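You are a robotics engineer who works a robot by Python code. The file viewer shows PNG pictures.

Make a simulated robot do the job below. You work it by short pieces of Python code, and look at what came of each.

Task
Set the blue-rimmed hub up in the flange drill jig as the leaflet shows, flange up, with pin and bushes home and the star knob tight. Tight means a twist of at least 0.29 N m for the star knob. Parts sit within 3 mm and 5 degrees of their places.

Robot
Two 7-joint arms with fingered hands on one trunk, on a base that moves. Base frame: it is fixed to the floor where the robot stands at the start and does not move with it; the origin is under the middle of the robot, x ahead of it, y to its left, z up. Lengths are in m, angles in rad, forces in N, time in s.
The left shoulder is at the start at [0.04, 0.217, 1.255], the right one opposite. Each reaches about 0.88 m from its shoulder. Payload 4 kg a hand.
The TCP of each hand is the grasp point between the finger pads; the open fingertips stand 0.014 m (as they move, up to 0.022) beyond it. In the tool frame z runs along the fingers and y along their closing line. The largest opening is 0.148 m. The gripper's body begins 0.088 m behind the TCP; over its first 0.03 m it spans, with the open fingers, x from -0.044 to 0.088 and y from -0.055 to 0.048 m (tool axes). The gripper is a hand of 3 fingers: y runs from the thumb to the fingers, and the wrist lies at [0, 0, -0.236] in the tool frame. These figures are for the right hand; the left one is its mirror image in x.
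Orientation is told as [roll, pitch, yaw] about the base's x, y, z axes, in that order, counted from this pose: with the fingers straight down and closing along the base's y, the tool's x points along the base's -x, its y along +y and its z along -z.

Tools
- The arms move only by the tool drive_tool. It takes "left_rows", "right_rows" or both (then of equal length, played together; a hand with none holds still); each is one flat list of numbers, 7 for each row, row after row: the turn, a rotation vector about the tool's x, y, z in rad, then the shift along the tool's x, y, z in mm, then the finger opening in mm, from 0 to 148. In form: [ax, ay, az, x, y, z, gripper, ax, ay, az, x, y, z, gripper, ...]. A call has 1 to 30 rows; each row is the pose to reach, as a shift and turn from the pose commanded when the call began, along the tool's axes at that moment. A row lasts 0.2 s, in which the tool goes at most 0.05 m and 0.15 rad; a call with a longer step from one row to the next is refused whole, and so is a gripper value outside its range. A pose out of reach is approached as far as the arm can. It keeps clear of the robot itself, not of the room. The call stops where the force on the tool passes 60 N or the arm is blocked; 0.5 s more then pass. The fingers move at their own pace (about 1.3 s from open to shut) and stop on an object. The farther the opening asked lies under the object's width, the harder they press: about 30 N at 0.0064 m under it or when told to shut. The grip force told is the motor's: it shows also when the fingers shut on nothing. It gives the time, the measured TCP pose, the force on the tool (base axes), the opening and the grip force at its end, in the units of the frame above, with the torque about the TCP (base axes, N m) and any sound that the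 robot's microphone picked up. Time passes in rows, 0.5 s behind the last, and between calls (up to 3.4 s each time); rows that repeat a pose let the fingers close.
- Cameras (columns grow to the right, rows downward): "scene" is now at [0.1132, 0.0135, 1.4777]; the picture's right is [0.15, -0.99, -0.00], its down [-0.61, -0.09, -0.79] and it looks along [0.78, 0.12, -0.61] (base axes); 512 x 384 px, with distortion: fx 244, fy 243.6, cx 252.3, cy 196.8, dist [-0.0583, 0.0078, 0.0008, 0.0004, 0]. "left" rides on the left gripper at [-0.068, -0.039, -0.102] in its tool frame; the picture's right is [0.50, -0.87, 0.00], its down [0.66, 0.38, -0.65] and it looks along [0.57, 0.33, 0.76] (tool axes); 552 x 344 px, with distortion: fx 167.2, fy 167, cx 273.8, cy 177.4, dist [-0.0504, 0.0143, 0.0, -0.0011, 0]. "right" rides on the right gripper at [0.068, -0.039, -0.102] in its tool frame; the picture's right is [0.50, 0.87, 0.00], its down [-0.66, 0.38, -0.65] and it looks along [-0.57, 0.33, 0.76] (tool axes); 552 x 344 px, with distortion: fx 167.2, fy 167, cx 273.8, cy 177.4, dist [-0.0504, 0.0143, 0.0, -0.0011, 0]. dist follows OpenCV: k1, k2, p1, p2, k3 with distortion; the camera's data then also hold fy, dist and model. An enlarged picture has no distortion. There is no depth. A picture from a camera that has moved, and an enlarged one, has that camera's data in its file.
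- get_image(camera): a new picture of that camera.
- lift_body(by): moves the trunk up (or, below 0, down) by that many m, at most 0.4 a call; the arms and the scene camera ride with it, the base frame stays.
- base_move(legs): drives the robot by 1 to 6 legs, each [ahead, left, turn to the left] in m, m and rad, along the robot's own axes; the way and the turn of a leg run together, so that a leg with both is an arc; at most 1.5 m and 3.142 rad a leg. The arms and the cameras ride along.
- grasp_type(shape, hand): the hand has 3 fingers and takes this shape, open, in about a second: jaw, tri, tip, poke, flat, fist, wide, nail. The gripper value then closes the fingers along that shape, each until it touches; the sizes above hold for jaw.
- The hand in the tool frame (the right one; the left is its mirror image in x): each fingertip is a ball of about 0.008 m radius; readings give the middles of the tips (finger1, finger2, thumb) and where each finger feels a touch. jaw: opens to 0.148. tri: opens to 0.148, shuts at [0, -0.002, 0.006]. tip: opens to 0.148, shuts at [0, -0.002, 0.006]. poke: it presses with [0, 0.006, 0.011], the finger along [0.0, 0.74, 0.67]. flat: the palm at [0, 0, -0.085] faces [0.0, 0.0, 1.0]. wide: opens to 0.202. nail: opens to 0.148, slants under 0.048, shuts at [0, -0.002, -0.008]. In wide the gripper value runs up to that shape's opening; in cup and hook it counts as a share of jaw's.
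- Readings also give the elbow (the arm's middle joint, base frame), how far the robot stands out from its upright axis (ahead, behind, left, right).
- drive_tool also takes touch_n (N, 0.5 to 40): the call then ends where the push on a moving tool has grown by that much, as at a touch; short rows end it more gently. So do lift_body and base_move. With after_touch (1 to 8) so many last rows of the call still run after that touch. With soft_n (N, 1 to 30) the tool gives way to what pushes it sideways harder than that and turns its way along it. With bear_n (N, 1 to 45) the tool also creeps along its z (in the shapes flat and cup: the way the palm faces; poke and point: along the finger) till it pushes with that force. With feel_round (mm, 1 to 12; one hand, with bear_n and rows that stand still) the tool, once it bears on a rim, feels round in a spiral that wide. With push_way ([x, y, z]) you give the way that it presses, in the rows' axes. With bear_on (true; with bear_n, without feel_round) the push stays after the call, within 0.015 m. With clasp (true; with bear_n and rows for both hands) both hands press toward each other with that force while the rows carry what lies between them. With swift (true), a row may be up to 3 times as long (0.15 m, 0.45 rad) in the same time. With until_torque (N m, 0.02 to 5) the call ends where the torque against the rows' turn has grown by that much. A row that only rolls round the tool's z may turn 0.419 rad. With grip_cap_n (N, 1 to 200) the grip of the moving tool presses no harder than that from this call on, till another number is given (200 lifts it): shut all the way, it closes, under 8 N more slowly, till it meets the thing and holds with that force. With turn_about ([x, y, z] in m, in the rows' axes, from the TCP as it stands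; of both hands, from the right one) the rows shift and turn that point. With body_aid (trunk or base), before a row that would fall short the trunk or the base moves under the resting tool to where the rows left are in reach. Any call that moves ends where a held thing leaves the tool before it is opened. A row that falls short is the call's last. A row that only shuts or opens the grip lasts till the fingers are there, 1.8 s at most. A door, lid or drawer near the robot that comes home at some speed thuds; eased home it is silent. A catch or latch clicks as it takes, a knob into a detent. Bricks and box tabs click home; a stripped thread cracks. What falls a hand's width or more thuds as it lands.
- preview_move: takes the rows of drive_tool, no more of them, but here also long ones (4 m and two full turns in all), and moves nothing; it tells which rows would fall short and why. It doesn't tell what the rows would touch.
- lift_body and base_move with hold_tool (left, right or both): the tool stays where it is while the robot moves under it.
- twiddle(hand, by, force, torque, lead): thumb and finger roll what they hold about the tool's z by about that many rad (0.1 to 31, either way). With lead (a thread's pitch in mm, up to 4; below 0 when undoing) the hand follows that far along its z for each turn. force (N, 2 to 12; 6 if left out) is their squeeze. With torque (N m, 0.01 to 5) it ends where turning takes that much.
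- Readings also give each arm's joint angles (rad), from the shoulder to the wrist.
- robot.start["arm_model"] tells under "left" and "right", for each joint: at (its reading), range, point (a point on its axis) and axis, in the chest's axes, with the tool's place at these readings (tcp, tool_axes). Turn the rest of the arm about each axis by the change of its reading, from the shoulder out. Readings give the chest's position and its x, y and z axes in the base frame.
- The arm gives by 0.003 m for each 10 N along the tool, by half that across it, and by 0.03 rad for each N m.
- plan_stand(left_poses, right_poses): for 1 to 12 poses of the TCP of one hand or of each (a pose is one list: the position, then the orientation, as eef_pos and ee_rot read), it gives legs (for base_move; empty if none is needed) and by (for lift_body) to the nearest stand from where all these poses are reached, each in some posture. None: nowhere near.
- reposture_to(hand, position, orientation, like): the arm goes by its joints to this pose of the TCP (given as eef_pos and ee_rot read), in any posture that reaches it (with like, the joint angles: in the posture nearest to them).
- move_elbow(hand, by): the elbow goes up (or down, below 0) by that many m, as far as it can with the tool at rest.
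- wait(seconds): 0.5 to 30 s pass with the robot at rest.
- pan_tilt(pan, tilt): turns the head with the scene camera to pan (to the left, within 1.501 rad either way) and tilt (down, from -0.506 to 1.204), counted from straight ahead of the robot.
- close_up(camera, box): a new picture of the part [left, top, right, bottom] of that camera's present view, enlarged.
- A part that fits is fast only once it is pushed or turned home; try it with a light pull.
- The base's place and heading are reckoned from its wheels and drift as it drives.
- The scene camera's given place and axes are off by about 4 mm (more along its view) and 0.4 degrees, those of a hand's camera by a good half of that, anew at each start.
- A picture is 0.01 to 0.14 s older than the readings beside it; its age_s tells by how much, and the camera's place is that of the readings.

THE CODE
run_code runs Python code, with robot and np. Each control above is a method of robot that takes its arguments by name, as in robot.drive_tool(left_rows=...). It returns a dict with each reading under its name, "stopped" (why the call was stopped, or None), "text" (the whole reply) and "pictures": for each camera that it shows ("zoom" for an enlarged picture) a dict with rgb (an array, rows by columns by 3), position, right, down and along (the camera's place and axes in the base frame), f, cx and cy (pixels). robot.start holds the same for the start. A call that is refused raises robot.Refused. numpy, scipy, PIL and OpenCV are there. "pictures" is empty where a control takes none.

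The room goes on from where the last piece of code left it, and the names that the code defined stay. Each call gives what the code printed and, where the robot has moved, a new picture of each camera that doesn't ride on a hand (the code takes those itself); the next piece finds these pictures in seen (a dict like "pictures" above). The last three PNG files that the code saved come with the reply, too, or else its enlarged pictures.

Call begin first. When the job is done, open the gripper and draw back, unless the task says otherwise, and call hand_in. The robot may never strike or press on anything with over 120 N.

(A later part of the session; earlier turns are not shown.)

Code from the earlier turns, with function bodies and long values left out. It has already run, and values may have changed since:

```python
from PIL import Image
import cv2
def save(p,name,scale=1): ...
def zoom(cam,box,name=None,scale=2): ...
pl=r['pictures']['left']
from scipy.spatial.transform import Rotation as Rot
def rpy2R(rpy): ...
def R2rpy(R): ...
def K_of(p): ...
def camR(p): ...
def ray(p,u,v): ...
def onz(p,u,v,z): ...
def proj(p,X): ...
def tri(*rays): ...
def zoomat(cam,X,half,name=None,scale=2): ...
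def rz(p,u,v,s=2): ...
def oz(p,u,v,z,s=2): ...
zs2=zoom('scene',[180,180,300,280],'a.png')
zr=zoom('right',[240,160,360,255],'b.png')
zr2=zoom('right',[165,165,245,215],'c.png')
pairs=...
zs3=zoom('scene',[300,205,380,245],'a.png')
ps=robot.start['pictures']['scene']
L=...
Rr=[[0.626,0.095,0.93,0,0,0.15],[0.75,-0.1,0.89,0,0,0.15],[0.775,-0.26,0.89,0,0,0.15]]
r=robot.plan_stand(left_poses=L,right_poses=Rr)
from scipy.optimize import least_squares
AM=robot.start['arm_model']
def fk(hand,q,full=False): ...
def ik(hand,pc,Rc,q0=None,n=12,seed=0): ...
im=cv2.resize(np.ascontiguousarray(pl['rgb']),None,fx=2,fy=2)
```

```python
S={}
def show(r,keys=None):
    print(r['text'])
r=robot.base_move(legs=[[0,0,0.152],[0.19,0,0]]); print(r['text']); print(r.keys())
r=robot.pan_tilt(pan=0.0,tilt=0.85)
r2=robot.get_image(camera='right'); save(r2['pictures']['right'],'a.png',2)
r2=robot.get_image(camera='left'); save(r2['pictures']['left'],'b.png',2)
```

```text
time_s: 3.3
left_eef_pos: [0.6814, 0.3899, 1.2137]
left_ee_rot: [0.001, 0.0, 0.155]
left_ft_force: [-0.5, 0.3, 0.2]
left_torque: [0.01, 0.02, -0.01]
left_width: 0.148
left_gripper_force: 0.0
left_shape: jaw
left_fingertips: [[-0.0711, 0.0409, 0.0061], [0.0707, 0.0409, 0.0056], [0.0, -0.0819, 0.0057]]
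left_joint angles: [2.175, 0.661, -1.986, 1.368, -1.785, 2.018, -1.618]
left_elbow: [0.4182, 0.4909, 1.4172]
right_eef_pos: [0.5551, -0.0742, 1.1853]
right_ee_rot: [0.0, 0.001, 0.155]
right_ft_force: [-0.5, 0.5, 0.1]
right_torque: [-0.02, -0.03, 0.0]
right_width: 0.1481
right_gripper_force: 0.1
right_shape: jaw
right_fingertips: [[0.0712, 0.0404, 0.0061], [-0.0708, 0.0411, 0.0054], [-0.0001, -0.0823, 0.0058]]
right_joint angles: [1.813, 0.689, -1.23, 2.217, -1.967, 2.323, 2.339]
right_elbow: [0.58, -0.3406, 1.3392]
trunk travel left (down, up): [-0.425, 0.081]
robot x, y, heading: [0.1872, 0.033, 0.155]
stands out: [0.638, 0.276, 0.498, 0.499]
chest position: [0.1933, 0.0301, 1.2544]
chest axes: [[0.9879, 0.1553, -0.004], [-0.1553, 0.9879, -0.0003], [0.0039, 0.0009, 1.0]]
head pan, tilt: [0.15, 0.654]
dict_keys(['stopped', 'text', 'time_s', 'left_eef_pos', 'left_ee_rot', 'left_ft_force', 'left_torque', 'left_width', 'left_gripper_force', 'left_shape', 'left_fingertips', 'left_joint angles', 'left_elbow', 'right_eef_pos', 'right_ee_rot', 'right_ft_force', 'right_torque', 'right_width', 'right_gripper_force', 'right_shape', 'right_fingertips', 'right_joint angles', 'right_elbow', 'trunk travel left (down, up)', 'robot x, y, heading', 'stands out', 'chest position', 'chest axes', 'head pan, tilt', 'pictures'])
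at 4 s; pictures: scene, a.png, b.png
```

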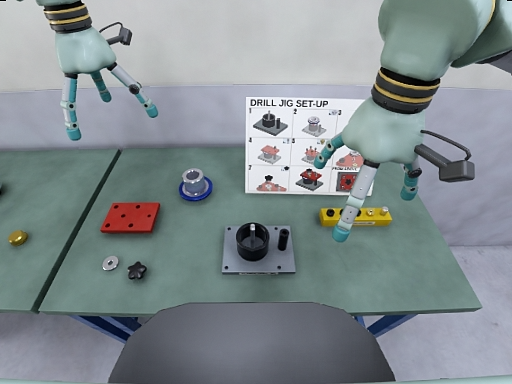

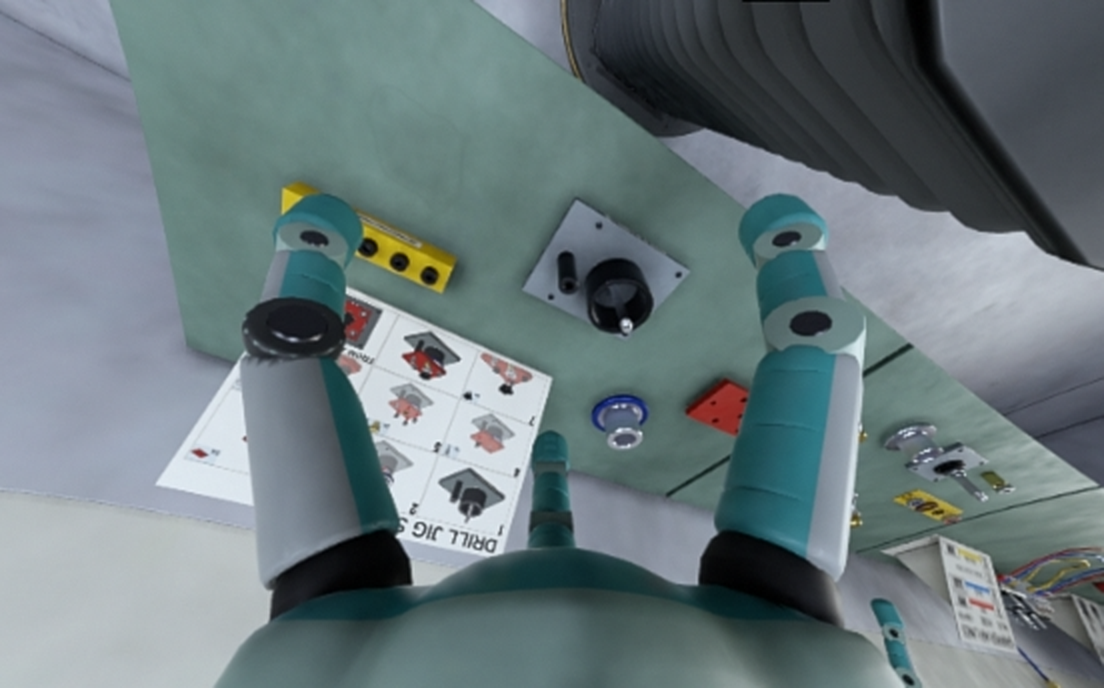

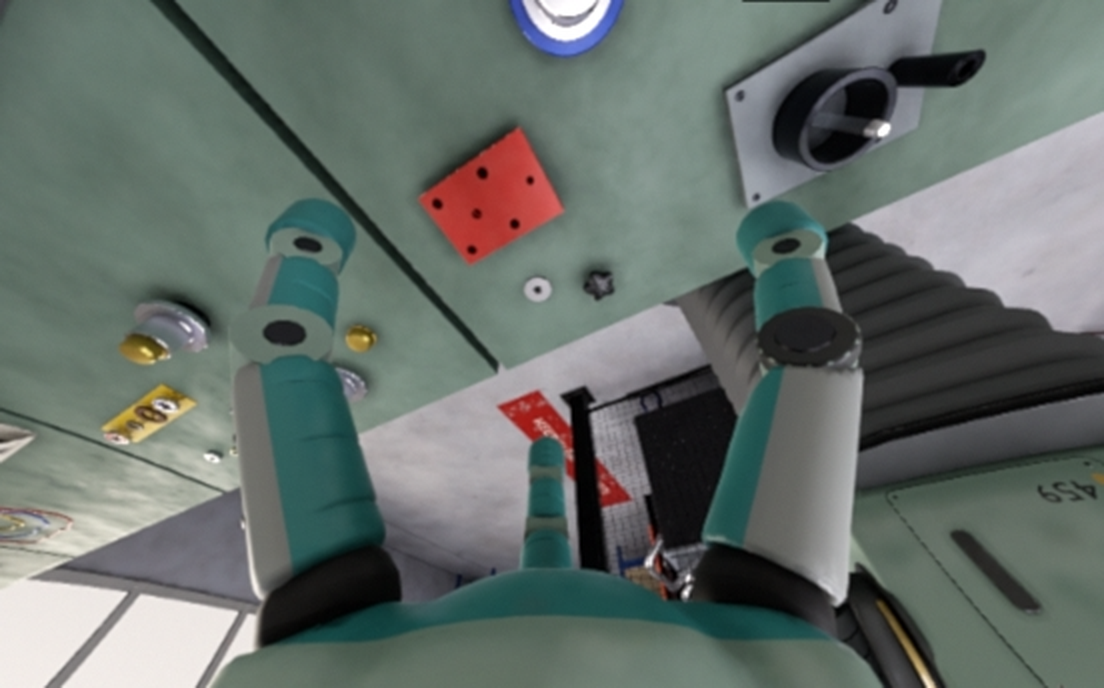

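```python
ST={}
def upd(r):
    for k,v in r.items():
        if k not in('pictures',): ST[k]=v
    return r
upd(r)
GR={'left':148.,'right':148.}
def pose(h): return np.array(ST[h+'_eef_pos'],float),rpy2R(ST[h+'_ee_rot'])
def brief(h,r=None):
    r=r or ST
    print(h,'t',r.get('time_s'),'pos',np.array(r[h+'_eef_pos']),'rot',np.array(r[h+'_ee_rot']),'F',r[h+'_ft_force'],'T',r[h+'_torque'],'w',r[h+'_width'],'gf',r[h+'_gripper_force'],'| stop:',r.get('stopped'))
    std=('time_s','left_','right_','trunk travel','robot x','stands out','chest','head pan')
    for l in r['text'].split('\n'):
        if l.strip() and not l.startswith(std): print('   >',l)
def Rz(a): return Rot.from_euler('z',a).as_matrix()
def down(yaw): return rpy2R([0,0,yaw])
def mkrows(h,p1,R1,g=None,v=0.03,w=0.11,ease=True,hold=1,n=None):
    p0,R0_=pose(h)
    if p1 is None: p1=p0
    if R1 is None: R1=R0_
    d=R0_.T@(np.array(p1)-p0); rv=Rot.from_matrix(R0_.T@R1).as_rotvec()
    k=1.35 if ease else 1
    if n is None: n=max(1,int(np.ceil(k*max(np.linalg.norm(d)/v,np.linalg.norm(rv)/w))))
    t=np.arange(1,n+1)/n
    s=t-0.35*np.sin(2*np.pi*t)/(2*np.pi) if ease else t
    g=GR[h] if g is None else g
    rows=[list(rv*x)+list(d*x*1000)+[g] for x in s]
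    return rows+[rows[-1]]*hold
def flat(rows): return [float(x) for r in rows for x in r]
def drive(h,rows,quiet=False,**kw):
    r=robot.drive_tool(**{h+'_rows':flat(rows)},**kw); upd(r); GR[h]=rows[-1][6]
    if not quiet or r['stopped']: brief(h,r)
    return r
def move(h,p1=None,R1=None,g=None,v=0.035,w=0.13,quiet=False,hold=1,**kw):
    p0,R0_=pose(h)
    p1=p0 if p1 is None else np.array(p1,float); R1=R0_ if R1 is None else R1
    while True:
        rows=mkrows(h,p1,R1,g,v,w,hold=hold)
        if len(rows)<=30: return drive(h,rows,quiet,**kw)
        p0,R0_=pose(h); f=24/len(rows)
        Rm=R0_@Rot.from_rotvec(Rot.from_matrix(R0_.T@R1).as_rotvec()*f).as_matrix()
        r=drive(h,mkrows(h,p0+(p1-p0)*f,Rm,g,v,w,hold=0),True,**kw)
        if r['stopped']: return r
def prev(h,p1,R1):
    r=robot.preview_move(**{h+'_rows':flat(mkrows(h,p1,R1,n=12,hold=0,ease=False))}); print(r['text']); return r
def tochest(p,R):
    C=np.array(ST['chest axes']).T; return C.T@(np.array(p)-np.array(ST['chest position'])),C.T@R
def iks(h,p,R,dz=0,n=12):
    pc,Rc=tochest(np.array(p)-[0,0,dz],R); return ik(h,pc,Rc,ST[h+'_joint angles'],n)
for h in ('left','right'):
    pc,Rc=tochest(*pose(h)); pf,Rf=fk(h,ST[h+'_joint angles']); print(pc,pf,Rot.from_matrix(Rc@Rf.T).as_rotvec())
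prev('left',[0.825,0.32,0.895],down(0.155))
prev('left',[0.825,0.32,0.895],down(0.155+1.5))
prev('left',[0.825,0.32,0.895],down(0.155-1.5))
prev('right',[0.626,0.095,0.93],down(0.155))
prev('right',[0.776,-0.28,0.89],down(0.155))
```

```text
[ 0.5401  0.2789 -0.0387] [ 0.5335  0.2794 -0.0348] [0.0007 0.0048 0.0006]
[ 0.3435 -0.1617 -0.068 ] [ 0.3373 -0.1613 -0.0661] [-0.0008  0.0027 -0.0024]
every row is in reach
left fingertips at the last pose, as now bent (base frame): [[0.887, 0.372, 0.891], [0.747, 0.35, 0.891], [0.836, 0.24, 0.891]]
every row is in reach
left fingertips at the last pose, as now bent (base frame): [[0.777, 0.388, 0.891], [0.789, 0.246, 0.891], [0.905, 0.327, 0.891]]
left hand would fall short: row 12 (row 12: joint 7 at its end (1 is at the shoulder); short by 0.027 m and 0.122 rad; another posture of the arm reaches the last pose; with body_aid the robot looks for a place from which the rows are in reach)
left fingertips at the last pose, as now bent (base frame): [[0.879, 0.261, 0.891], [0.848, 0.399, 0.891], [0.744, 0.302, 0.891]]
every row is in reach
right fingertips at the last pose, as now bent (base frame): [[0.548, 0.125, 0.925], [0.688, 0.147, 0.925], [0.637, 0.014, 0.925]]
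every row is in reach
right fingertips at the last pose, as now bent (base frame): [[0.698, -0.25, 0.885], [0.839, -0.228, 0.885], [0.788, -0.36, 0.885]]
at 4 s; pictures: scene
```

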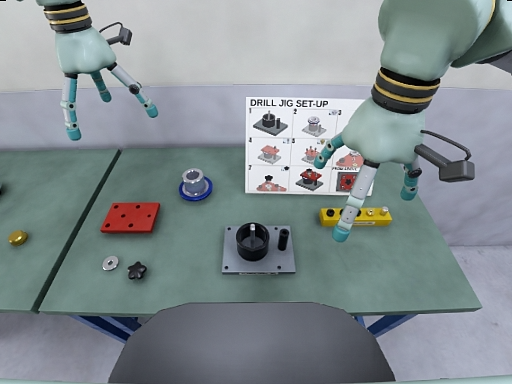

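```python
VIEWS=[]
def snap(cam,X,rad,name=None,tag='',scale=2):
    """zoomed picture around 3D point X covering +-rad m"""
    p=robot.get_image(camera=cam)['pictures'][cam]
    u,v=proj(p,X)[0]; H,W=p['rgb'].shape[:2]
    Xc=(np.array(X)-p['position'])@camR(p)
    hh=max(rad/Xc[2]*p['f'],H/12); hw=hh*W/H
    hw=min(hw,W/2);hh=min(hh,H/2)
    u=np.clip(u,hw,W-hw); v=np.clip(v,hh,H-hh)
    z=zoom(cam,[u-hw,v-hh,u+hw,v+hh],name,scale)
    z=dict(z); z['cam']=cam; z['tag']=tag
    z['tcp']={h:pose(h) for h in('left','right')}
    VIEWS.append(z); z['id']=len(VIEWS)-1
    return z
def sheet(vs,name,cols=2,scale=1):
    ims=[np.ascontiguousarray(v['rgb'] if isinstance(v,dict) else v) for v in vs]
    H=max(i.shape[0] for i in ims);W=max(i.shape[1] for i in ims)
    rows=(len(ims)+cols-1)//cols; S_=np.zeros((rows*H,cols*W,3),np.uint8)
    for k,i in enumerate(ims): S_[(k//cols)*H:(k//cols)*H+i.shape[0],(k%cols)*W:(k%cols)*W+i.shape[1]]=i
    save({'rgb':S_},name,scale)
Y=0.155
PL=np.array([0.664,0.469,0.88])
vs=[]
for z,yaw in [(1.03,0),(0.95,-0.7),(0.95,0.3),(0.95,1.3),(0.95,2.3),(1.03,2.0)]:
    r=move('left',[PL[0],PL[1],z],down(Y+yaw),hold=2)
    if r['stopped']: break
    vs.append(snap('left',PL,0.085,tag='plate'))
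print(ST['left_joint angles'])
sheet(vs,'a.png')
```

```text
left t 7.2 pos [0.6637 0.4687 1.032 ] rot [-0.001  0.002  0.156] F [-0.1, -0.4, 0.7] T [0.0, -0.04, 0.01] w 0.148 gf 0.2 | stop: None
   > left joints allow a turn about the tool's z of: [1.396, -4.887]
left t 9.3 pos [0.6626 0.4687 0.9486] rot [ 0.001 -0.006 -0.548] F [0.3, 0.7, -0.5] T [0.01, 0.0, 0.0] w 0.148 gf 0.0 | stop: None
   > left joints allow a turn about the tool's z of: [0.873, -5.585]
left t 12.2 pos [0.6629 0.4704 0.9516] rot [ 0.005 -0.002  0.458] F [-1.0, 0.2, 0.0] T [-0.04, -0.02, 0.02] w 0.148 gf 0.1 | stop: None
   > left joints allow a turn about the tool's z of: [1.92, -4.538]
left t 14.9 pos [0.6658 0.4696 0.95  ] rot [0.003 0.005 1.45 ] F [0.2, 0.7, 1.3] T [-0.04, -0.02, 0.0] w 0.148 gf 0.1 | stop: None
   > left joints allow a turn about the tool's z of: [2.793, -3.665]
left t 17.6 pos [0.6633 0.4686 0.9489] rot [-0.002 -0.001  2.46 ] F [-0.3, 0.2, -1.0] T [-0.02, 0.01, -0.02] w 0.148 gf 0.0 | stop: None
   > left joints allow a turn about the tool's z of: [3.84, -2.618]
left t 18.8 pos [0.662  0.4689 1.0325] rot [-0.002  0.005  2.153] F [0.5, 0.1, -0.8] T [0.01, 0.0, 0.01] w 0.148 gf 0.1 | stop: None
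   > left joints allow a turn about the tool's z of: [3.491, -2.967]
[1.717, 0.92, -1.768, 1.518, -2.042, 1.796, 0.454]
at 19 s; pictures: scene, a.png
```

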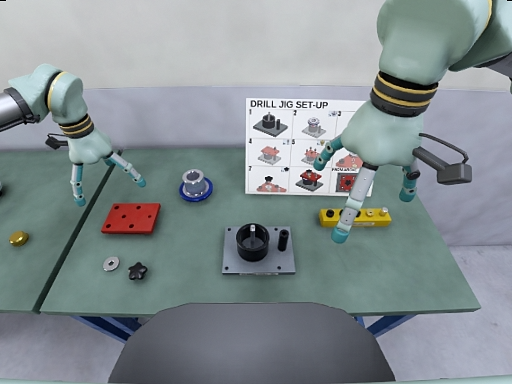

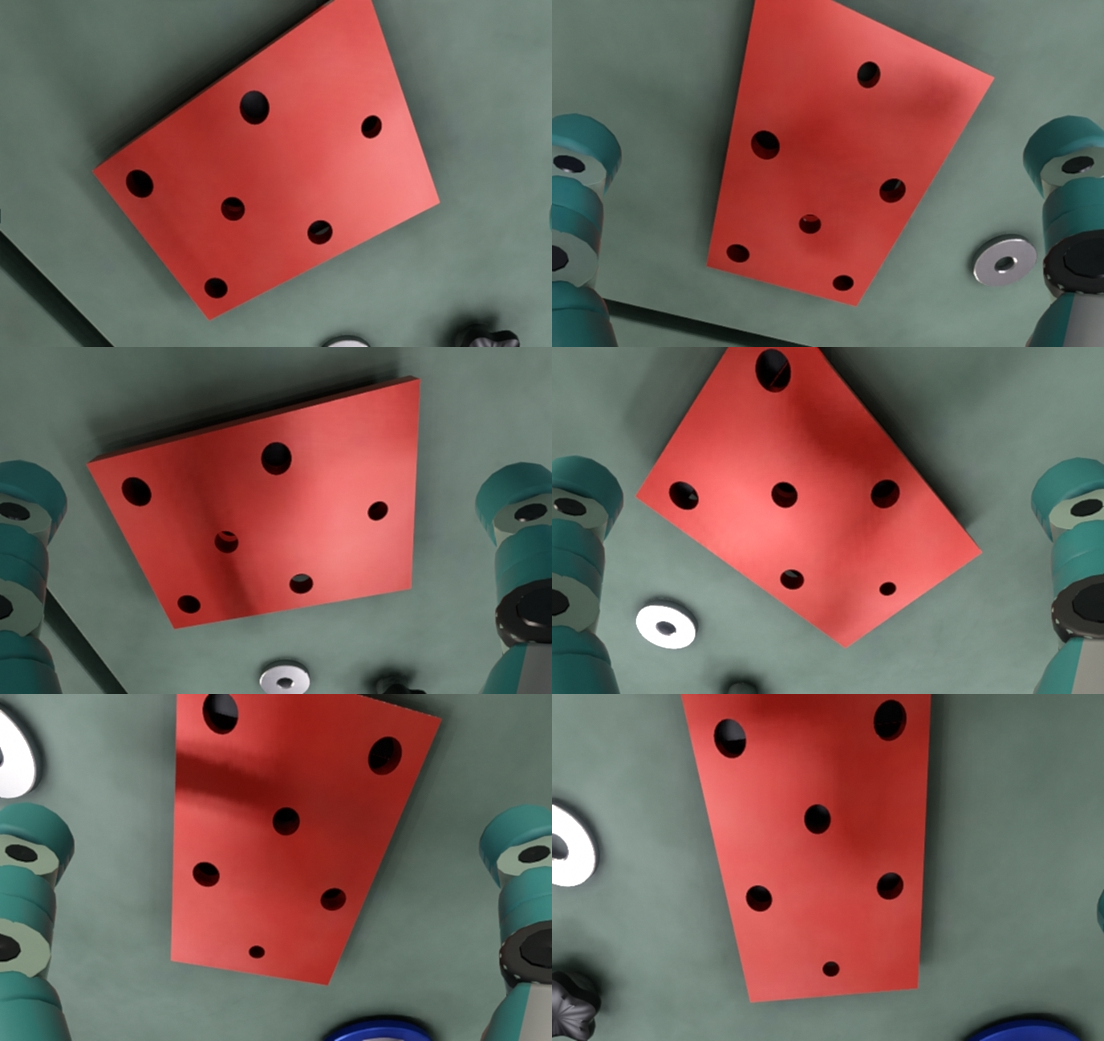

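```python
from scipy.ndimage import map_coordinates, gaussian_filter, label
CAL={'left':np.zeros(6),'right':np.zeros(6),'scene':np.zeros(6)}
def cpose(p,c=None):
    c=CAL[p['cam']] if c is None else c
    R=camR(p); return np.array(p['position'])+R@c[:3],R@Rot.from_rotvec(c[3:]).as_matrix()
def crays(p,uv,c=None):
    o,R=cpose(p,c); uv=np.atleast_2d(np.array(uv,float))
    d=np.c_[(uv[:,0]-p['cx'])/p['f'],(uv[:,1]-p['cy'])/p['f'],np.ones(len(uv))]@R.T
    return o,d/np.linalg.norm(d,axis=1)[:,None]
def conz(p,uv,z,c=None):
    o,d=crays(p,uv,c); return o+d*((z-o[2])/d[:,2])[:,None]
def cproj(p,X,c=None):
    o,R=cpose(p,c); Xc=(np.atleast_2d(X)-o)@R
    return np.c_[p['cx']+p['f']*Xc[:,0]/Xc[:,2],p['cy']+p['f']*Xc[:,1]/Xc[:,2]]
def redness(p):
    a=p['rgb'].astype(float); return a[...,0]-0.5*(a[...,1]+a[...,2])
def plate_holes(p,guess):
    a=p['rgb'].astype(float); rd=redness(p); H,W=rd.shape
    m=(rd>55)&(a[...,0]>100)
    lab,n=label(~m); out={}
    cen=[]
    for i in range(1,n+1):
        ys,xs=np.nonzero(lab==i)
        if 30<len(ys)<6000 and ys.min()>2 and xs.min()>2 and ys.max()<H-3 and xs.max()<W-3: cen.append((xs.mean(),ys.mean(),i,len(ys)))
    for k,X in guess.items():
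        uv=cproj(p,X)[0]
        if not cen: break
        c=min(cen,key=lambda c:np.hypot(c[0]-uv[0],c[1]-uv[1]))
        o,_=cpose(p)
        if np.hypot(c[0]-uv[0],c[1]-uv[1])/p['f']*np.linalg.norm(X-o)>0.012: continue
        ys,xs=np.nonzero(lab==c[2]); Cv=np.cov(np.c_[xs,ys].T); w,V=np.linalg.eigh(Cv); A=V@np.diag(2*np.sqrt(w))@V.T
        pts=[]
        for th in np.linspace(0,2*np.pi,36,endpoint=False):
            e=A@np.array([np.cos(th),np.sin(th)]); L=np.linalg.norm(e); e/=L
            t=np.arange(L-4,L+4.01,0.1); v=map_coordinates(a[...,0],[c[1]+e[1]*t,c[0]+e[0]*t],order=3)
            g=np.gradient(gaussian_filter(v,5)); j=np.argmax(g)
            if 5<j<len(t)-6: pts.append([c[0]+e[0]*t[j],c[1]+e[1]*t[j]])
        if len(pts)>20: out[k]=np.array(pts)
    return out
G={'ctr':[0.661,0.4929,0.88],'pinh':[0.6724,0.4131,0.88],'BR':[0.7007,0.4633,0.88],'BL':[0.6908,0.5332,0.88],'FR':[0.6315,0.4522,0.88],'FL':[0.6216,0.5222,0.88]}
G={k:np.array(v) for k,v in G.items()}
obsL=[(v,plate_holes(v,G)) for v in vs]
print([list(o) for v,o in obsL])
keys=list(G)
def fitplate(obs,cams,x0=None):
    def f(x,det=False):
        res=[];z=x[0]; P=x[1:19].reshape(6,3); cc={c:x[19+6*i:25+6*i] for i,c in enumerate(cams)}; D=[]
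        for v,o in obs:
            dd=[]
            for k,pts in o.items():
                i=keys.index(k); Q=conz(v,pts,z,cc.get(v['cam']))[:,:2]
                res.append((np.linalg.norm(Q-P[i,:2],axis=1)-P[i,2])*1000/6)
                if det:
                    s=least_squares(lambda c:np.linalg.norm(Q-c[:2],axis=1)-c[2],P[i]); dd.append((s.x[:2]-P[i,:2])*1000)
            D.append(dd)
        for c in cams: res.append(np.r_[cc[c][:3]/0.003,cc[c][3:]/0.005]*0.2)
        return D if det else np.concatenate(res)
    x0=np.r_[0.88,np.array([[G[k][0],G[k][1],0.007] for k in keys]).ravel(),np.zeros(6*len(cams))]
    s=least_squares(f,x0,x_scale=0.001)
    for d in f(s.x,True): print(np.round(np.array(d).ravel(),2))
    return s.x
x=fitplate(obsL,['left'])
print(x[0]);print(dict(zip(keys,x[1:19].reshape(6,3))));print(x[19:])
```

```text
[['ctr', 'pinh', 'BR', 'BL', 'FR', 'FL'], ['ctr', 'pinh', 'BR', 'BL', 'FR', 'FL'], ['ctr', 'pinh', 'BR', 'BL', 'FR', 'FL'], ['ctr', 'pinh', 'BR', 'FR', 'FL'], ['ctr', 'pinh', 'BR', 'BL', 'FR'], ['ctr', 'pinh', 'BR', 'BL', 'FR', 'FL']]
[ 0.28 -0.88  0.3  -0.89  0.37 -0.76  0.15 -0.46  0.03 -0.76  0.04 -0.29]
[0.64 0.47 0.71 0.69 0.5  0.39 0.48 0.26 0.97 0.46 1.09 0.42]
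[-16604.38   5966.67     -0.45     -0.47     -0.38     -0.54     -0.41     -0.6      -0.48     -0.43     -0.36     -0.23]
[-0.31 -0.18 -0.6   0.04 -0.49  0.15 -0.61  0.04 -0.23  0.19]
[0.85 0.91 0.64 1.39 0.5  1.25 0.41 1.   0.84 1.3 ]
[-0.44 -0.62 -0.59 -0.76 -0.48 -0.47 -0.61 -0.2  -0.74 -0.57 -0.51 -0.11]
0.8861247820129158
{'ctr': array([0.6587, 0.4953, 0.0061]), 'pinh': array([0.6708, 0.4174, 0.0049]), 'BR': array([0.698 , 0.4663, 0.0069]), 'BL': array([0.6878, 0.5342, 0.0069]), 'FR': array([0.6301, 0.4559, 0.0068]), 'FL': array([0.6196, 0.5237, 0.0068])}
[ 0.0002  0.0009 -0.0049 -0.0057  0.0024 -0.0004]
at 19 s; pictures: none, as the robot has not moved
```

```python
for v in vs:
    p,R=v['tcp']['left']; print((R.T@(v['position']-p))*1000, Rot.from_matrix(R.T@camR(v)).as_rotvec(), v['age_s'])
def ell_center(pts):
    (cx,cy),(a,b),an=cv2.fitEllipse(pts.astype(np.float32)); return np.array([cx,cy])
def circ_res(v,pts,C,r,c=None):
    """pixel-like residual of edge pts to horizontal circle C,r"""
    Q=conz(v,pts,C[2],c); d=Q[:,:2]-C[:2]; N=C[:2]+d/np.linalg.norm(d,axis=1)[:,None]*r
    e=cproj(v,np.c_[N,np.full(len(N),C[2])],c)-pts
    return np.linalg.norm(e,axis=1)*np.sign(np.linalg.norm(d,axis=1)-r)
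def clean(pts):
    for it in range(3):
        (cx,cy),(a,b),an=cv2.fitEllipse(pts.astype(np.float32)); an=np.radians(an)
        d=pts-[cx,cy]; u=d@[np.cos(an),np.sin(an)]; w=d@[-np.sin(an),np.cos(an)]
        e=(np.hypot(u/(a/2),w/(b/2))-1)*(a+b)/4
        k=np.abs(e)<max(0.4,2.5*np.median(np.abs(e)))
        if k.sum()<12: break
        pts=pts[k]
    return pts
obsL=[(v,{k:clean(p) for k,p in o.items()}) for v,o in obsL]
def fitplate2(obs,cams,sp=0.0007,sr=0.002):
    nv=len(obs); nc=len(cams)
    def f(x,det=False):
        res=[];z=x[0]; P=x[1:19].reshape(6,3); cc={c:x[19+6*i:25+6*i] for i,c in enumerate(cams)}; N=x[19+6*nc:].reshape(nv,6)
        for j,(v,o) in enumerate(obs):
            rr=[circ_res(v,pts,np.r_[P[keys.index(k),:2],z],P[keys.index(k),2],cc[v['cam']]+N[j]) for k,pts in o.items()]
            rr=np.concatenate(rr)
            if det: print(v['id'],v['cam'],'rms px',rr.std().round(2),N[j]*1000)
            res.append(rr/0.8)
            res.append(np.r_[N[j,:3]/sp,N[j,3:]/sr])
        for c in cams: res.append(np.r_[cc[c][:3]/0.002,cc[c][3:]/0.004])
        return np.concatenate(res)
    x0=np.r_[0.88,np.array([[G[k][0],G[k][1],0.007] for k in keys]).ravel(),np.zeros(6*nc+6*nv)]
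    s=least_squares(f,x0,x_scale=0.001,loss='soft_l1',f_scale=3); f(s.x,True)
    sd=np.sqrt(np.diag(np.linalg.inv(s.jac.T@s.jac)))
    print('sd',sd[:4]*1000,sd[19:19+6*nc]*1000)
    return s.x
x=fitplate2(obsL,['left'])
P=dict(zip(keys,x[1:19].reshape(6,3)))
print(x[0]);print(P);print(x[19:25])
for k in keys: print(k,np.linalg.norm(P[k][:2]-P['ctr'][:2]))
```

```text
[ -67.9244  -39.3631 -101.4967] [-0.6454  0.3716 -1.0013] 0.039
[ -67.8543  -36.1767 -101.0309] [-0.6474  0.372  -1.0028] 0.032
[ -68.0052  -39.944  -100.9652] [-0.6459  0.3715 -0.9976] 0.035
[ -67.9995  -38.7273 -100.8579] [-0.6467  0.3733 -1.0013] 0.037
[ -67.2727  -41.2529 -100.5505] [-0.6457  0.3726 -0.9993] 0.04
[ -67.7344  -39.4944 -100.2611] [-0.6442  0.371  -1.0018] 0.025
0 left rms px 0.11 [-0.4698  0.4928  0.6622 -0.7494 -1.1319  0.0219]
1 left rms px 0.15 [ 0.7009  0.0302 -0.7192 -0.2445  0.7786  0.5734]
2 left rms px 0.72 [-0.3486 -0.6376 -0.0852  0.4972 -0.457  -0.7923]
3 left rms px 0.13 [ 0.3943 -0.3599 -0.182   1.2436  1.1057  0.055 ]
4 left rms px 0.16 [-0.6751  0.338  -0.0161 -1.078  -0.6058 -0.1565]
5 left rms px 0.15 [ 0.3854 -0.1329  0.1067 -0.0595  0.9152  0.8225]
sd [2.691  0.4062 0.4284 0.0567] [0.5662 1.5326 1.7079 1.527  2.9283 3.2782]
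0.8786902846460839
{'ctr': array([0.6588, 0.4956, 0.0063]), 'pinh': array([0.6708, 0.4168, 0.0049]), 'BR': array([0.6986, 0.4663, 0.0069]), 'BL': array([0.6883, 0.5352, 0.007 ]), 'FR': array([0.6297, 0.456 , 0.0069]), 'FL': array([0.6193, 0.5249, 0.0069])}
[-0.0001 -0.0022 -0.0019 -0.0016  0.0024  0.0021]
ctr 0.0
pinh 0.07974115546708392
BR 0.04943545488328347
BL 0.04930869143776934
FR 0.04924139376643204
FL 0.04915772892679653
at 19 s; pictures: none, as the robot has not moved
```

```python
def rest(t=0.5): return upd(robot.wait(seconds=t))
def camrel(h):
    v=robot.get_image(camera=h)['pictures'][h]; p,R=pose(h)
    print(ST['time_s'],p,ST[h+'_ee_rot'],v['position'],(R.T@(v['position']-p))*1000, Rot.from_matrix(R.T@camR(v)).as_rotvec())
camrel('left')
for i in range(3): rest(); camrel('left')
move('left',[0.70,0.40,1.03],down(Y+1.5),hold=1,quiet=True); camrel('left')
for i in range(3): rest(); camrel('left')
move('left',[0.70,0.40,1.03],down(Y+0.8),hold=1,quiet=True); camrel('left')
for i in range(3): rest(); camrel('left')
```

```text
18.8 [0.662  0.4689 1.0325] [-0.002, 0.005, 2.153] [0.6573 0.5475 1.1325] [ -67.7344  -39.4944 -100.2611] [-0.6442  0.371  -1.0018]
19.3 [0.6621 0.469  1.0323] [-0.002, 0.005, 2.153] [0.6573 0.5476 1.1323] [ -67.7894  -39.4108 -100.2616] [-0.6443  0.3711 -1.002 ]
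19.8 [0.6621 0.4689 1.0322] [-0.002, 0.005, 2.153] [0.6574 0.5476 1.1322] [ -67.8179  -39.5494 -100.2614] [-0.6443  0.3711 -1.0021]
20.3 [0.6621 0.4689 1.0322] [-0.002, 0.005, 2.153] [0.6574 0.5475 1.1322] [ -67.7344  -39.4944 -100.2611] [-0.6443  0.3711 -1.0021]
22.1 [0.7024 0.3977 1.0271] [0.007, -0.003, 1.654] [0.7366 0.4698 1.1291] [ -69.314   -39.3602 -102.0705] [-0.6433  0.3732 -0.9973]
22.6 [0.7025 0.3978 1.0271] [0.005, -0.003, 1.654] [0.7366 0.4699 1.1292] [ -69.3226  -39.4641 -102.0911] [-0.6446  0.373  -0.9985]
23.1 [0.7024 0.398  1.0271] [0.005, -0.003, 1.656] [0.7365 0.4701 1.1292] [ -69.2425  -39.6021 -102.092 ] [-0.6448  0.3724 -0.997 ]
23.6 [0.7024 0.398  1.0271] [0.005, -0.003, 1.656] [0.7365 0.4701 1.1292] [ -69.2425  -39.6021 -102.092 ] [-0.6449  0.3724 -0.997 ]
25.6 [0.699  0.4001 1.0316] [0.003, -0.003, 0.954] [0.771  0.4337 1.1331] [ -69.3595  -38.9938 -101.4098] [-0.6474  0.375  -1.0001]
26.1 [0.6989 0.4002 1.0317] [0.003, 0.0, 0.956] [0.771  0.4338 1.1331] [ -69.0343  -39.2132 -101.5181] [-0.6459  0.3721 -0.9997]
26.6 [0.6989 0.4002 1.0316] [0.003, 0.0, 0.956] [0.7709 0.4339 1.133 ] [ -69.0583  -39.0739 -101.5177] [-0.646   0.3724 -1.0003]
27.1 [0.6989 0.4002 1.0316] [0.003, 0.0, 0.956] [0.7709 0.4339 1.133 ] [ -69.0583  -39.0739 -101.5177] [-0.646   0.3723 -1.0003]
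at 27 s; pictures: scene
```

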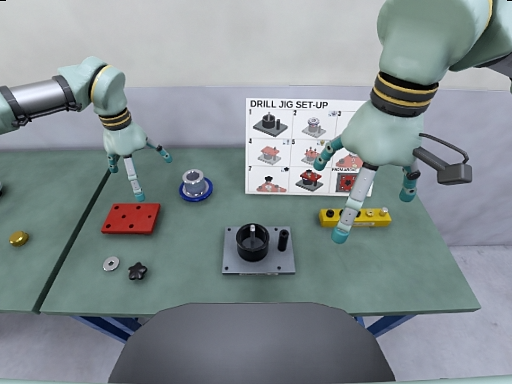

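```python
EST={}
def reading(h): return np.array(ST[h+'_eef_pos'],float),rpy2R(ST[h+'_ee_rot'])
def reset_est(h):
    p,R=reading(h); EST[h]=[p,R,1.0]
def pose(h): return EST[h][0].copy(),EST[h][1].copy()
def fuse(h,q=0.04):
    p,R=reading(h); e=EST[h]; var=e[2]+q
    dp=p-e[0]; dr=Rot.from_matrix(R@e[1].T).as_rotvec()
    if np.linalg.norm(dp)>0.0055 or np.linalg.norm(dr)>0.025:
        print('   (estimate reset',h,dp*1000,dr,')'); reset_est(h); return
    k=var/(var+1); e[0]=e[0]+k*dp; e[1]=Rot.from_rotvec(k*dr).as_matrix()@e[1]; e[2]=(1-k)*var
for h in('left','right'): reset_est(h)
def drive(h,rows,quiet=False,**kw):
    r=robot.drive_tool(**{h+'_rows':flat(rows)},**kw); upd(r); GR[h]=rows[-1][6]
    if r['stopped'] or any(k in kw for k in('bear_n','soft_n','turn_about','after_touch')): reset_est(h)
    else:
        p,R=pose(h); L=np.array(rows[-1],float)
        EST[h][0]=p+R@L[3:6]/1000; EST[h][1]=R@Rot.from_rotvec(L[:3]).as_matrix()
        fuse(h)
    if not quiet or r['stopped']: brief(h,r)
    return r
def brief(h,r=None):
    r=r or ST
    print(h,'t',r.get('time_s'),'pos',np.array(r[h+'_eef_pos']),'est',EST[h][0],'rot',np.array(r[h+'_ee_rot']),'F',r[h+'_ft_force'],'T',r[h+'_torque'],'w',r[h+'_width'],'gf',r[h+'_gripper_force'],'| stop:',r.get('stopped'))
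    std=('time_s','left_','right_','trunk travel','robot x','stands out','chest','head pan','left joints allow','right joints allow')
    known=[a+b for a in('left_','right_') for b in('eef_pos','ee_rot','ft_force','torque','width','gripper_force','shape','fingertips','joint angles','elbow')]
    for l in r['text'].split('\n'):
        if l.strip() and (not l.startswith(std) or (l.startswith(('left_','right_')) and l.split(':')[0] not in known)): print('   >',l)
HUB=np.array([0.822,0.322,0.89])
vh=[]
for p,yaw in [([0.79,0.33,1.0],2.4),([0.80,0.33,0.99],1.2),([0.81,0.33,0.99],0.0)]:
    r=move('left',p,down(Y+yaw),hold=2)
    if r['stopped']: break
    vh.append(snap('left',HUB,0.07,tag='hub'))
sheet(vh+[],'a.png')
```

```text
left t 31.7 pos [0.7903 0.3318 1.001 ] est [0.7902 0.3309 1.0005] rot [-0.003  0.     2.549] F [0.3, 0.2, 0.5] T [0.02, 0.02, -0.01] w 0.148 gf 0.1 | stop: None
   > left_mean force: [-0.14, 0.08, -0.18]
   > right_mean force: [0.24, 0.01, 0.23]
left t 34.9 pos [0.8007 0.3303 0.9902] est [0.8002 0.3301 0.9901] rot [ 0.001 -0.002  1.358] F [-0.3, 0.1, 0.0] T [0.02, 0.01, -0.01] w 0.148 gf 0.1 | stop: None
   > left_mean force: [0.21, 0.5, -0.01]
   > right_mean force: [0.29, 0.13, 0.26]
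left t 37.9 pos [0.8108 0.3296 0.9895] est [0.8102 0.3299 0.9899] rot [ 0.002 -0.001  0.159] F [0.8, -0.8, 0.8] T [0.0, 0.0, 0.02] w 0.148 gf 0.0 | stop: None
   > left_mean force: [0.06, -0.01, 0.1]
   > right_mean force: [0.1, 0.61, -0.22]
at 38 s; pictures: scene, a.png
```

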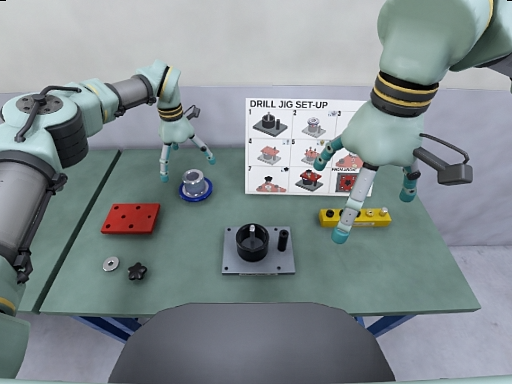

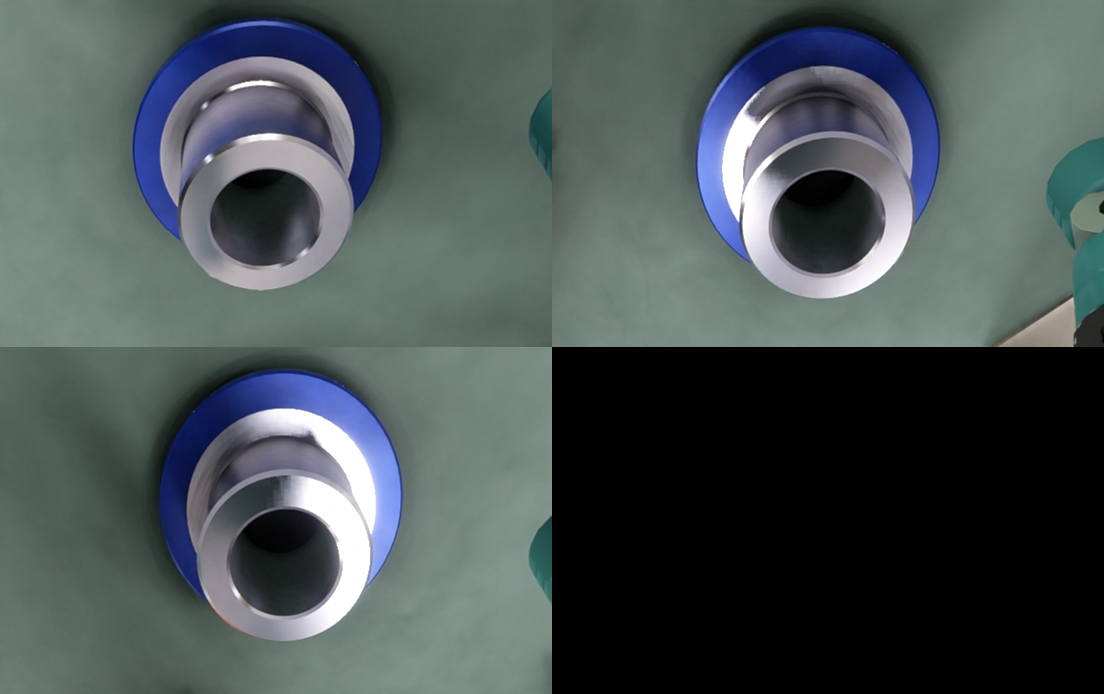

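```python
CAL['left']=np.array([-0.0001,-0.0015,-0.0015,-0.0016,0.0024,0.001])
def circ3(C,r,n=72,R=None,th=None):
    th=np.linspace(0,2*np.pi,n,endpoint=False) if th is None else th
    R=np.eye(3) if R is None else R
    return np.array(C)+r*(np.outer(np.cos(th),R[:,0])+np.outer(np.sin(th),R[:,1]))
def edges(v,img,C,r,pol,win=6,n=72,R=None,thr=4,th=None,c=None):
    """edge points near the projected circle; pol=+1: img grows outward"""
    a=cproj(v,circ3(C,r,n,R,th),c); th_=np.linspace(0,2*np.pi,n,endpoint=False) if th is None else th
    b=cproj(v,circ3(C,r,n,R,th_+0.01),c); o=cproj(v,circ3(C,r*1.05,n,R,th),c)
    out=[];H,W=img.shape
    for p,q,oo in zip(a,b,o):
        t=q-p; t/=np.linalg.norm(t); e=np.array([t[1],-t[0]]); e*=np.sign(e@(oo-p))
        if not(win<p[0]<W-win-1 and win<p[1]<H-win-1): continue
        s=np.arange(-win,win+.01,0.1)
        val=sum(map_coordinates(img,[p[1]+e[1]*s+t[1]*k,p[0]+e[0]*s+t[0]*k],order=1) for k in(-1,0,1))/3
        g=np.gradient(gaussian_filter(val,7))*10; g=np.abs(g) if pol==0 else g*pol
        j=np.argmax(g)
        if 3<j<len(s)-4 and g[j]>thr: out.append(p+e*s[j])
    return np.array(out).reshape(-1,2)
def gray(v): return v['rgb'].astype(float).mean(2)
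def blue(v): a=v['rgb'].astype(float); return a[...,2]-0.5*(a[...,0]+a[...,1])
def fitcirc(views,imgf,C,r,pol,wins=(10,5,3),fixz=False,fixr=False,thr=4,verbose=True):
    x=np.r_[C,r].astype(float)
    for win in wins:
        E=[edges(v,imgf(v),x[:3],x[3],pol,win,thr=thr) for v in views]
        free=[0,1]+([] if fixz else [2])+([] if fixr else [3])
        def f(y):
            xx=x.copy();xx[free]=y
            return np.concatenate([circ_res(v,e,xx[:3],xx[3]) for v,e in zip(views,E) if len(e)])
        s=least_squares(f,x[free],loss='cauchy',f_scale=max(0.7,win/4),x_scale=0.001); x[free]=s.x
    if verbose: print('circle',x,'n',[len(e) for e in E],'med',np.median(np.abs(s.fun)).round(2))
    return x,E
def overlay(v,circles=(),pts=(),scale=2,segs=(),c=None):
    im=cv2.resize(np.ascontiguousarray(v['rgb']),None,fx=scale,fy=scale,interpolation=cv2.INTER_CUBIC)
    T=lambda uv:(((np.array(uv)+0.5)*scale-0.5)*16).round().astype(np.int32)
    for cc in circles:
        cv2.polylines(im,[T(cproj(v,circ3(cc[:3],cc[3],72,cc[4] if len(cc)>4 else None),c))],True,(255,255,0),1,cv2.LINE_AA,4)
    for s_ in segs: cv2.polylines(im,[T(cproj(v,np.array(s_),c))],False,(0,255,255),1,cv2.LINE_AA,4)
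    for p in pts:
        for q in np.atleast_2d(p): cv2.circle(im,tuple(int(a) for a in T(q)),24,(0,255,0),-1,cv2.LINE_AA,4)
    return im
def ctri(*vp):
    return tri(*[(lambda od:(od[0],od[1][0]))(crays(v,uv)) for v,uv in vp])
X,e=ctri((vh[0],(265,218)),(vh[1],(828-552,221)),(vh[2],(284,562-347))); print(X,e)
bore,_=fitcirc(vh,gray,X,0.02,+1)
bo,_=fitcirc(vh,gray,X,0.034,-1)
bi,_=fitcirc(vh,blue,np.r_[X[:2],0.868],0.044,+1)
bout,_=fitcirc(vh,blue,np.r_[X[:2],0.866],0.056,-1)
sheet([overlay(v,[bore,bo,bi,bout],scale=1) for v in vh],'a.png')
zoomat('scene',HUB,30,'b.png');
```

```text
[0.8187 0.3191 0.9188] [0.00040794340184001853, 0.0004706635679500942, 0.0003437161946707961]
circle [0.8179 0.3193 0.9215 0.0208] n [72, 69, 72] med 0.4
circle [0.8182 0.3198 0.9211 0.0329] n [69, 70, 70] med 0.68
circle [0.8179 0.3196 0.8685 0.0438] n [46, 45, 45] med 0.33
circle [0.8179 0.3196 0.8671 0.056 ] n [52, 52, 55] med 0.52
at 38 s; pictures: a.png, b.png
```

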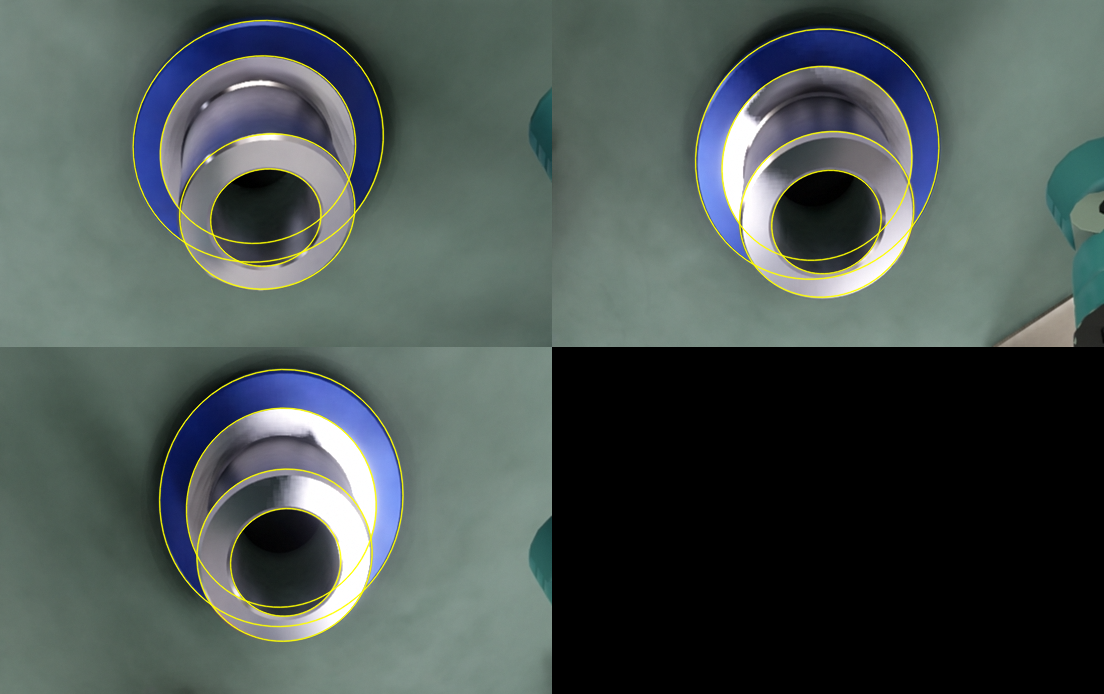

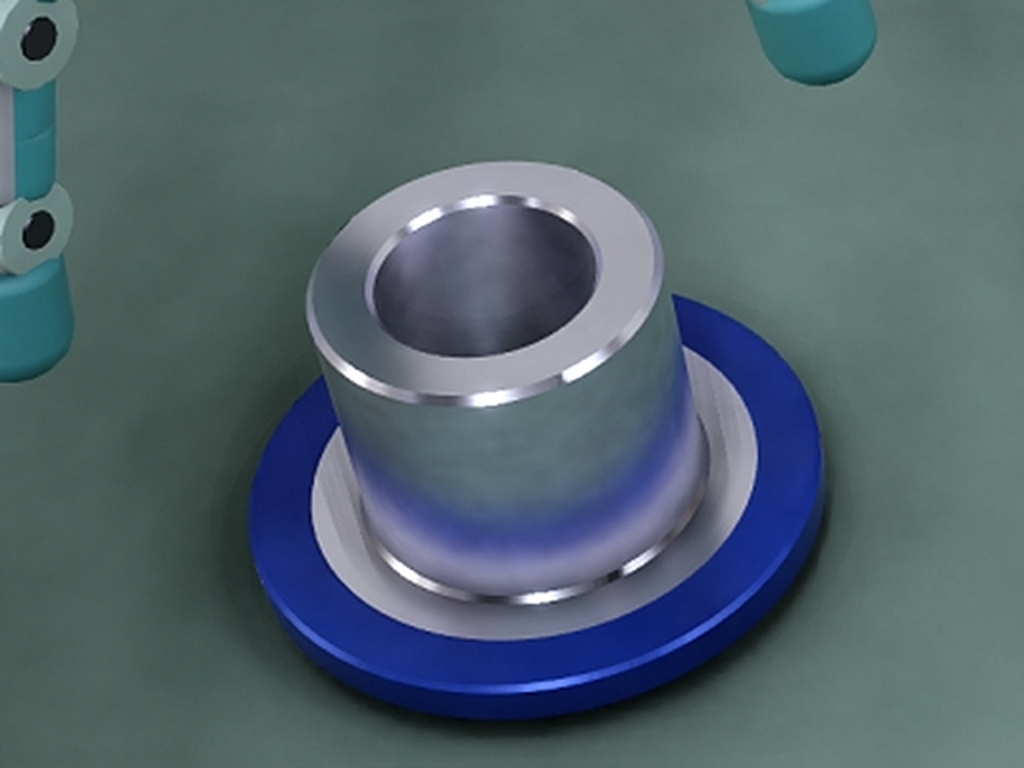

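```python
JIG=np.array([0.626,0.095,0.90])
vj=[]
for p,yaw in [([0.626,0.095,1.08],0),([0.626,0.085,1.02],-0.3),([0.626,0.085,1.02],1.0),([0.626,0.085,1.02],2.2),([0.626,0.085,1.02],3.4),([0.626,0.085,1.02],4.5)]:
    r=move('right',p,down(Y+yaw),hold=2)
    if r['stopped']: break
    vj.append(snap('right',JIG+[0,-0.015,0],0.11,tag='jig'))
print(ST['right_joint angles'])
sheet(vj,'a.png')
```

```text
right t 41.1 pos [0.6255 0.0939 1.0811] est [0.6257 0.0944 1.0806] rot [0.    0.002 0.153] F [0.6, 0.3, 0.2] T [-0.04, -0.04, -0.05] w 0.1481 gf 0.1 | stop: None
   > left_mean force: [-0.1, 0.15, 0.14]
   > right_mean force: [0.26, 0.12, -0.12]
right t 42.9 pos [0.6249 0.085  1.0216] est [0.6256 0.085  1.0206] rot [-0.001 -0.001 -0.139] F [0.0, -0.6, -0.6] T [0.01, -0.02, -0.02] w 0.1481 gf 0.1 | stop: None
   > left_mean force: [0.11, -0.07, -0.05]
   > right_mean force: [0.24, 0.25, -0.21]
right t 46.4 pos [0.6258 0.0852 1.0207] est [0.6259 0.0851 1.0202] rot [-0.001 -0.001  1.154] F [0.0, -0.1, -0.1] T [0.01, 0.0, -0.03] w 0.1481 gf 0.0 | stop: None
   > left_mean force: [0.13, 0.15, -0.17]
   > right_mean force: [-0.22, 0.11, 0.27]
right t 49.4 pos [0.6254 0.0858 1.0188] est [0.6259 0.0852 1.0197] rot [0.001 0.003 2.354] F [0.5, 0.9, -0.2] T [-0.01, 0.04, -0.03] w 0.1481 gf 0.1 | stop: None
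   > left_mean force: [0.17, 0.0, 0.34]
   > right_mean force: [0.2, 0.05, -0.19]
right t 52.5 pos [0.6267 0.0862 1.0192] est [0.6262 0.0853 1.0198] rot [ 0.001  0.001 -2.73 ] F [-0.3, 0.5, 0.0] T [-0.01, -0.01, 0.01] w 0.1481 gf 0.1 | stop: None
   > left_mean force: [0.01, -0.08, -0.23]
   > right_mean force: [-0.36, -0.13, -0.27]
right t 55.4 pos [0.6254 0.0854 1.0194] est [0.6259 0.0851 1.0199] rot [ 0.004 -0.001 -1.626] F [-0.6, 0.4, 0.1] T [0.02, -0.03, -0.01] w 0.1481 gf 0.1 | stop: None
   > left_mean force: [-0.18, 0.43, 0.05]
   > right_mean force: [0.04, 0.5, -0.19]
[1.854, 0.237, -1.923, 1.843, -1.801, 1.459, -1.824]
at 55 s; pictures: scene, a.png
```

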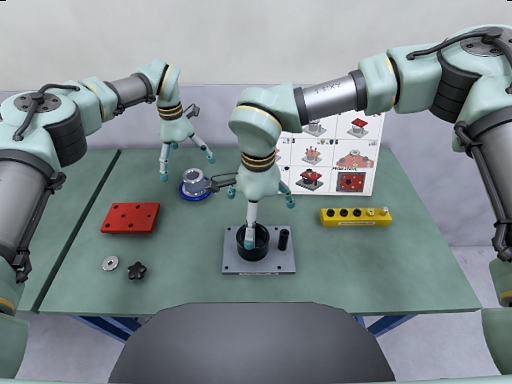

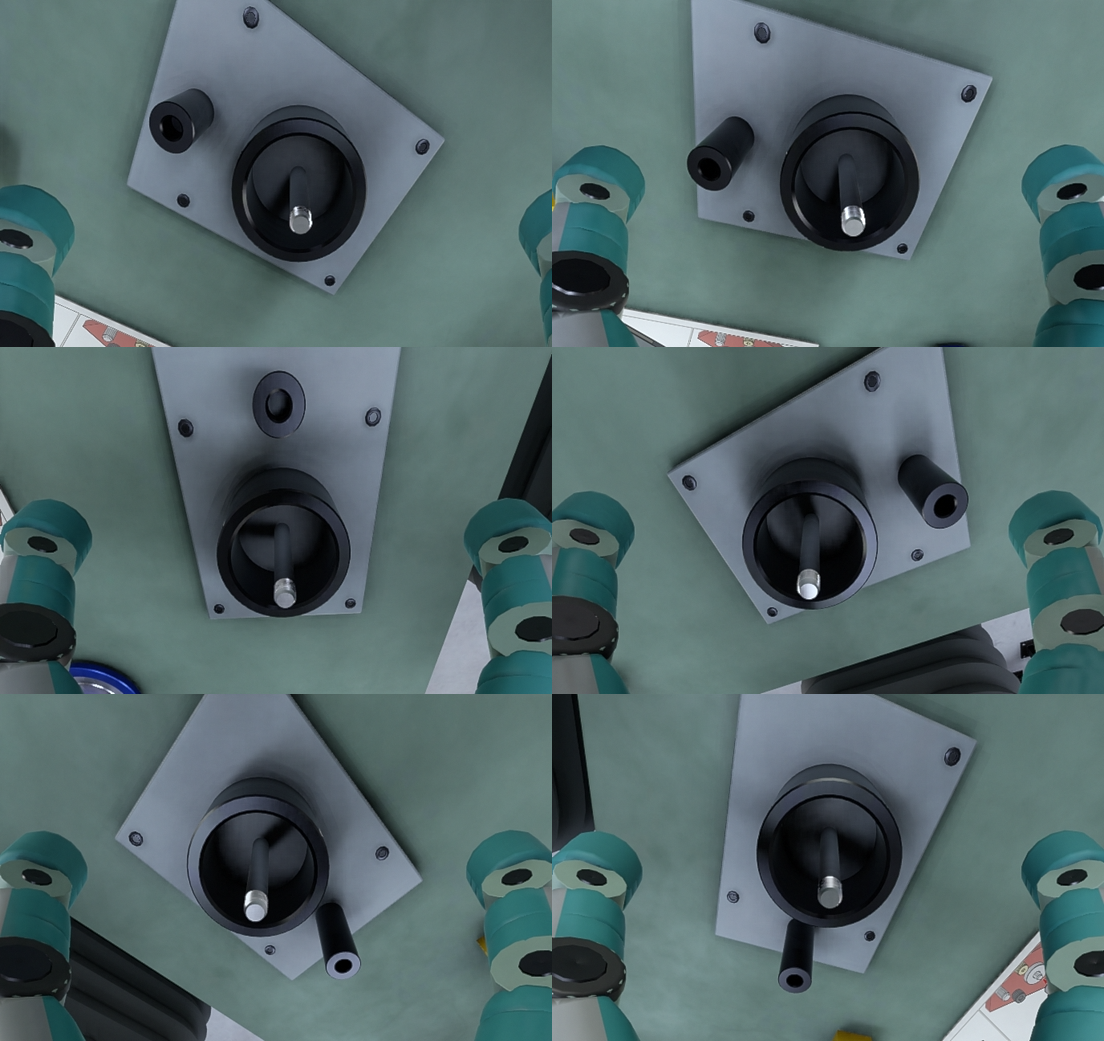

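```python
def sp(k,u,v,W=552,H=347,cols=2): return (u-(k%cols)*W,v-(k//cols)*H)
man={'sFR':{0:(251,17),1:(762,32),2:(373,417),3:(917,555),4:(270,950)},
'sFL':{0:(422,147),1:(968,93),2:(350,603),3:(772,612),4:(135,839),5:(952,756)},
'sBL':{0:(330,280),1:(902,248),2:(219,608),3:(689,483)},
'sBR':{0:(183,200),1:(748,216),2:(185,428),3:(872,381),4:(382,853),5:(869,936)},
'stud':{0:(301,226),1:(853,228),2:(285,600),3:(808,591),4:(256,913),5:(829,899)},
'post':{0:(172,127),1:(709,168),2:(279,404),3:(944,506),4:(343,966),5:(794,979)}}
man['sFR'][5]=(733,897)
for k,d in man.items():
    print(k,ctri(*[(vj[i],sp(i,*uv)) for i,uv in d.items()]))
```

```text
sFR (array([0.572 , 0.0171, 0.8672]), [0.0020927145041335924, 0.0011313412322013433, 0.0015694344734817945, 0.0006067669752116647, 0.002258871779287152, 0.0007018177940266724])
sFL (array([0.5818, 0.135 , 0.9377]), [0.028091359857602527, 0.0326676109141315, 0.023815660271919517, 0.011709972615718494, 0.014291709356035789, 0.06813597659490572])
sBL (array([0.6683, 0.1698, 0.8661]), [0.0013917983112213081, 0.0012381203525746991, 0.0007155614963462282, 0.0005755224922095387])
sBR (array([0.6898, 0.0356, 0.8671]), [0.0018159552741331593, 0.00105899258223019, 0.0010866829095575387, 0.0007199048808382064, 0.0017379725348104112, 0.00028353664269151413])
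stud (array([0.6206, 0.0932, 0.9722]), [0.0025912945100444998, 0.0008753508862996722, 0.0015251251471260587, 0.0007715136672388636, 0.00261153459444097, 0.00034625467003974384])
post (array([0.6326, 0.0146, 0.9379]), [0.0021357002410329214, 0.0008527763291798824, 0.0011950300379024764, 0.00039480328401445756, 0.002211160063876197, 0.0006922551007754063])
at 55 s; pictures: none, as the robot has not moved
```

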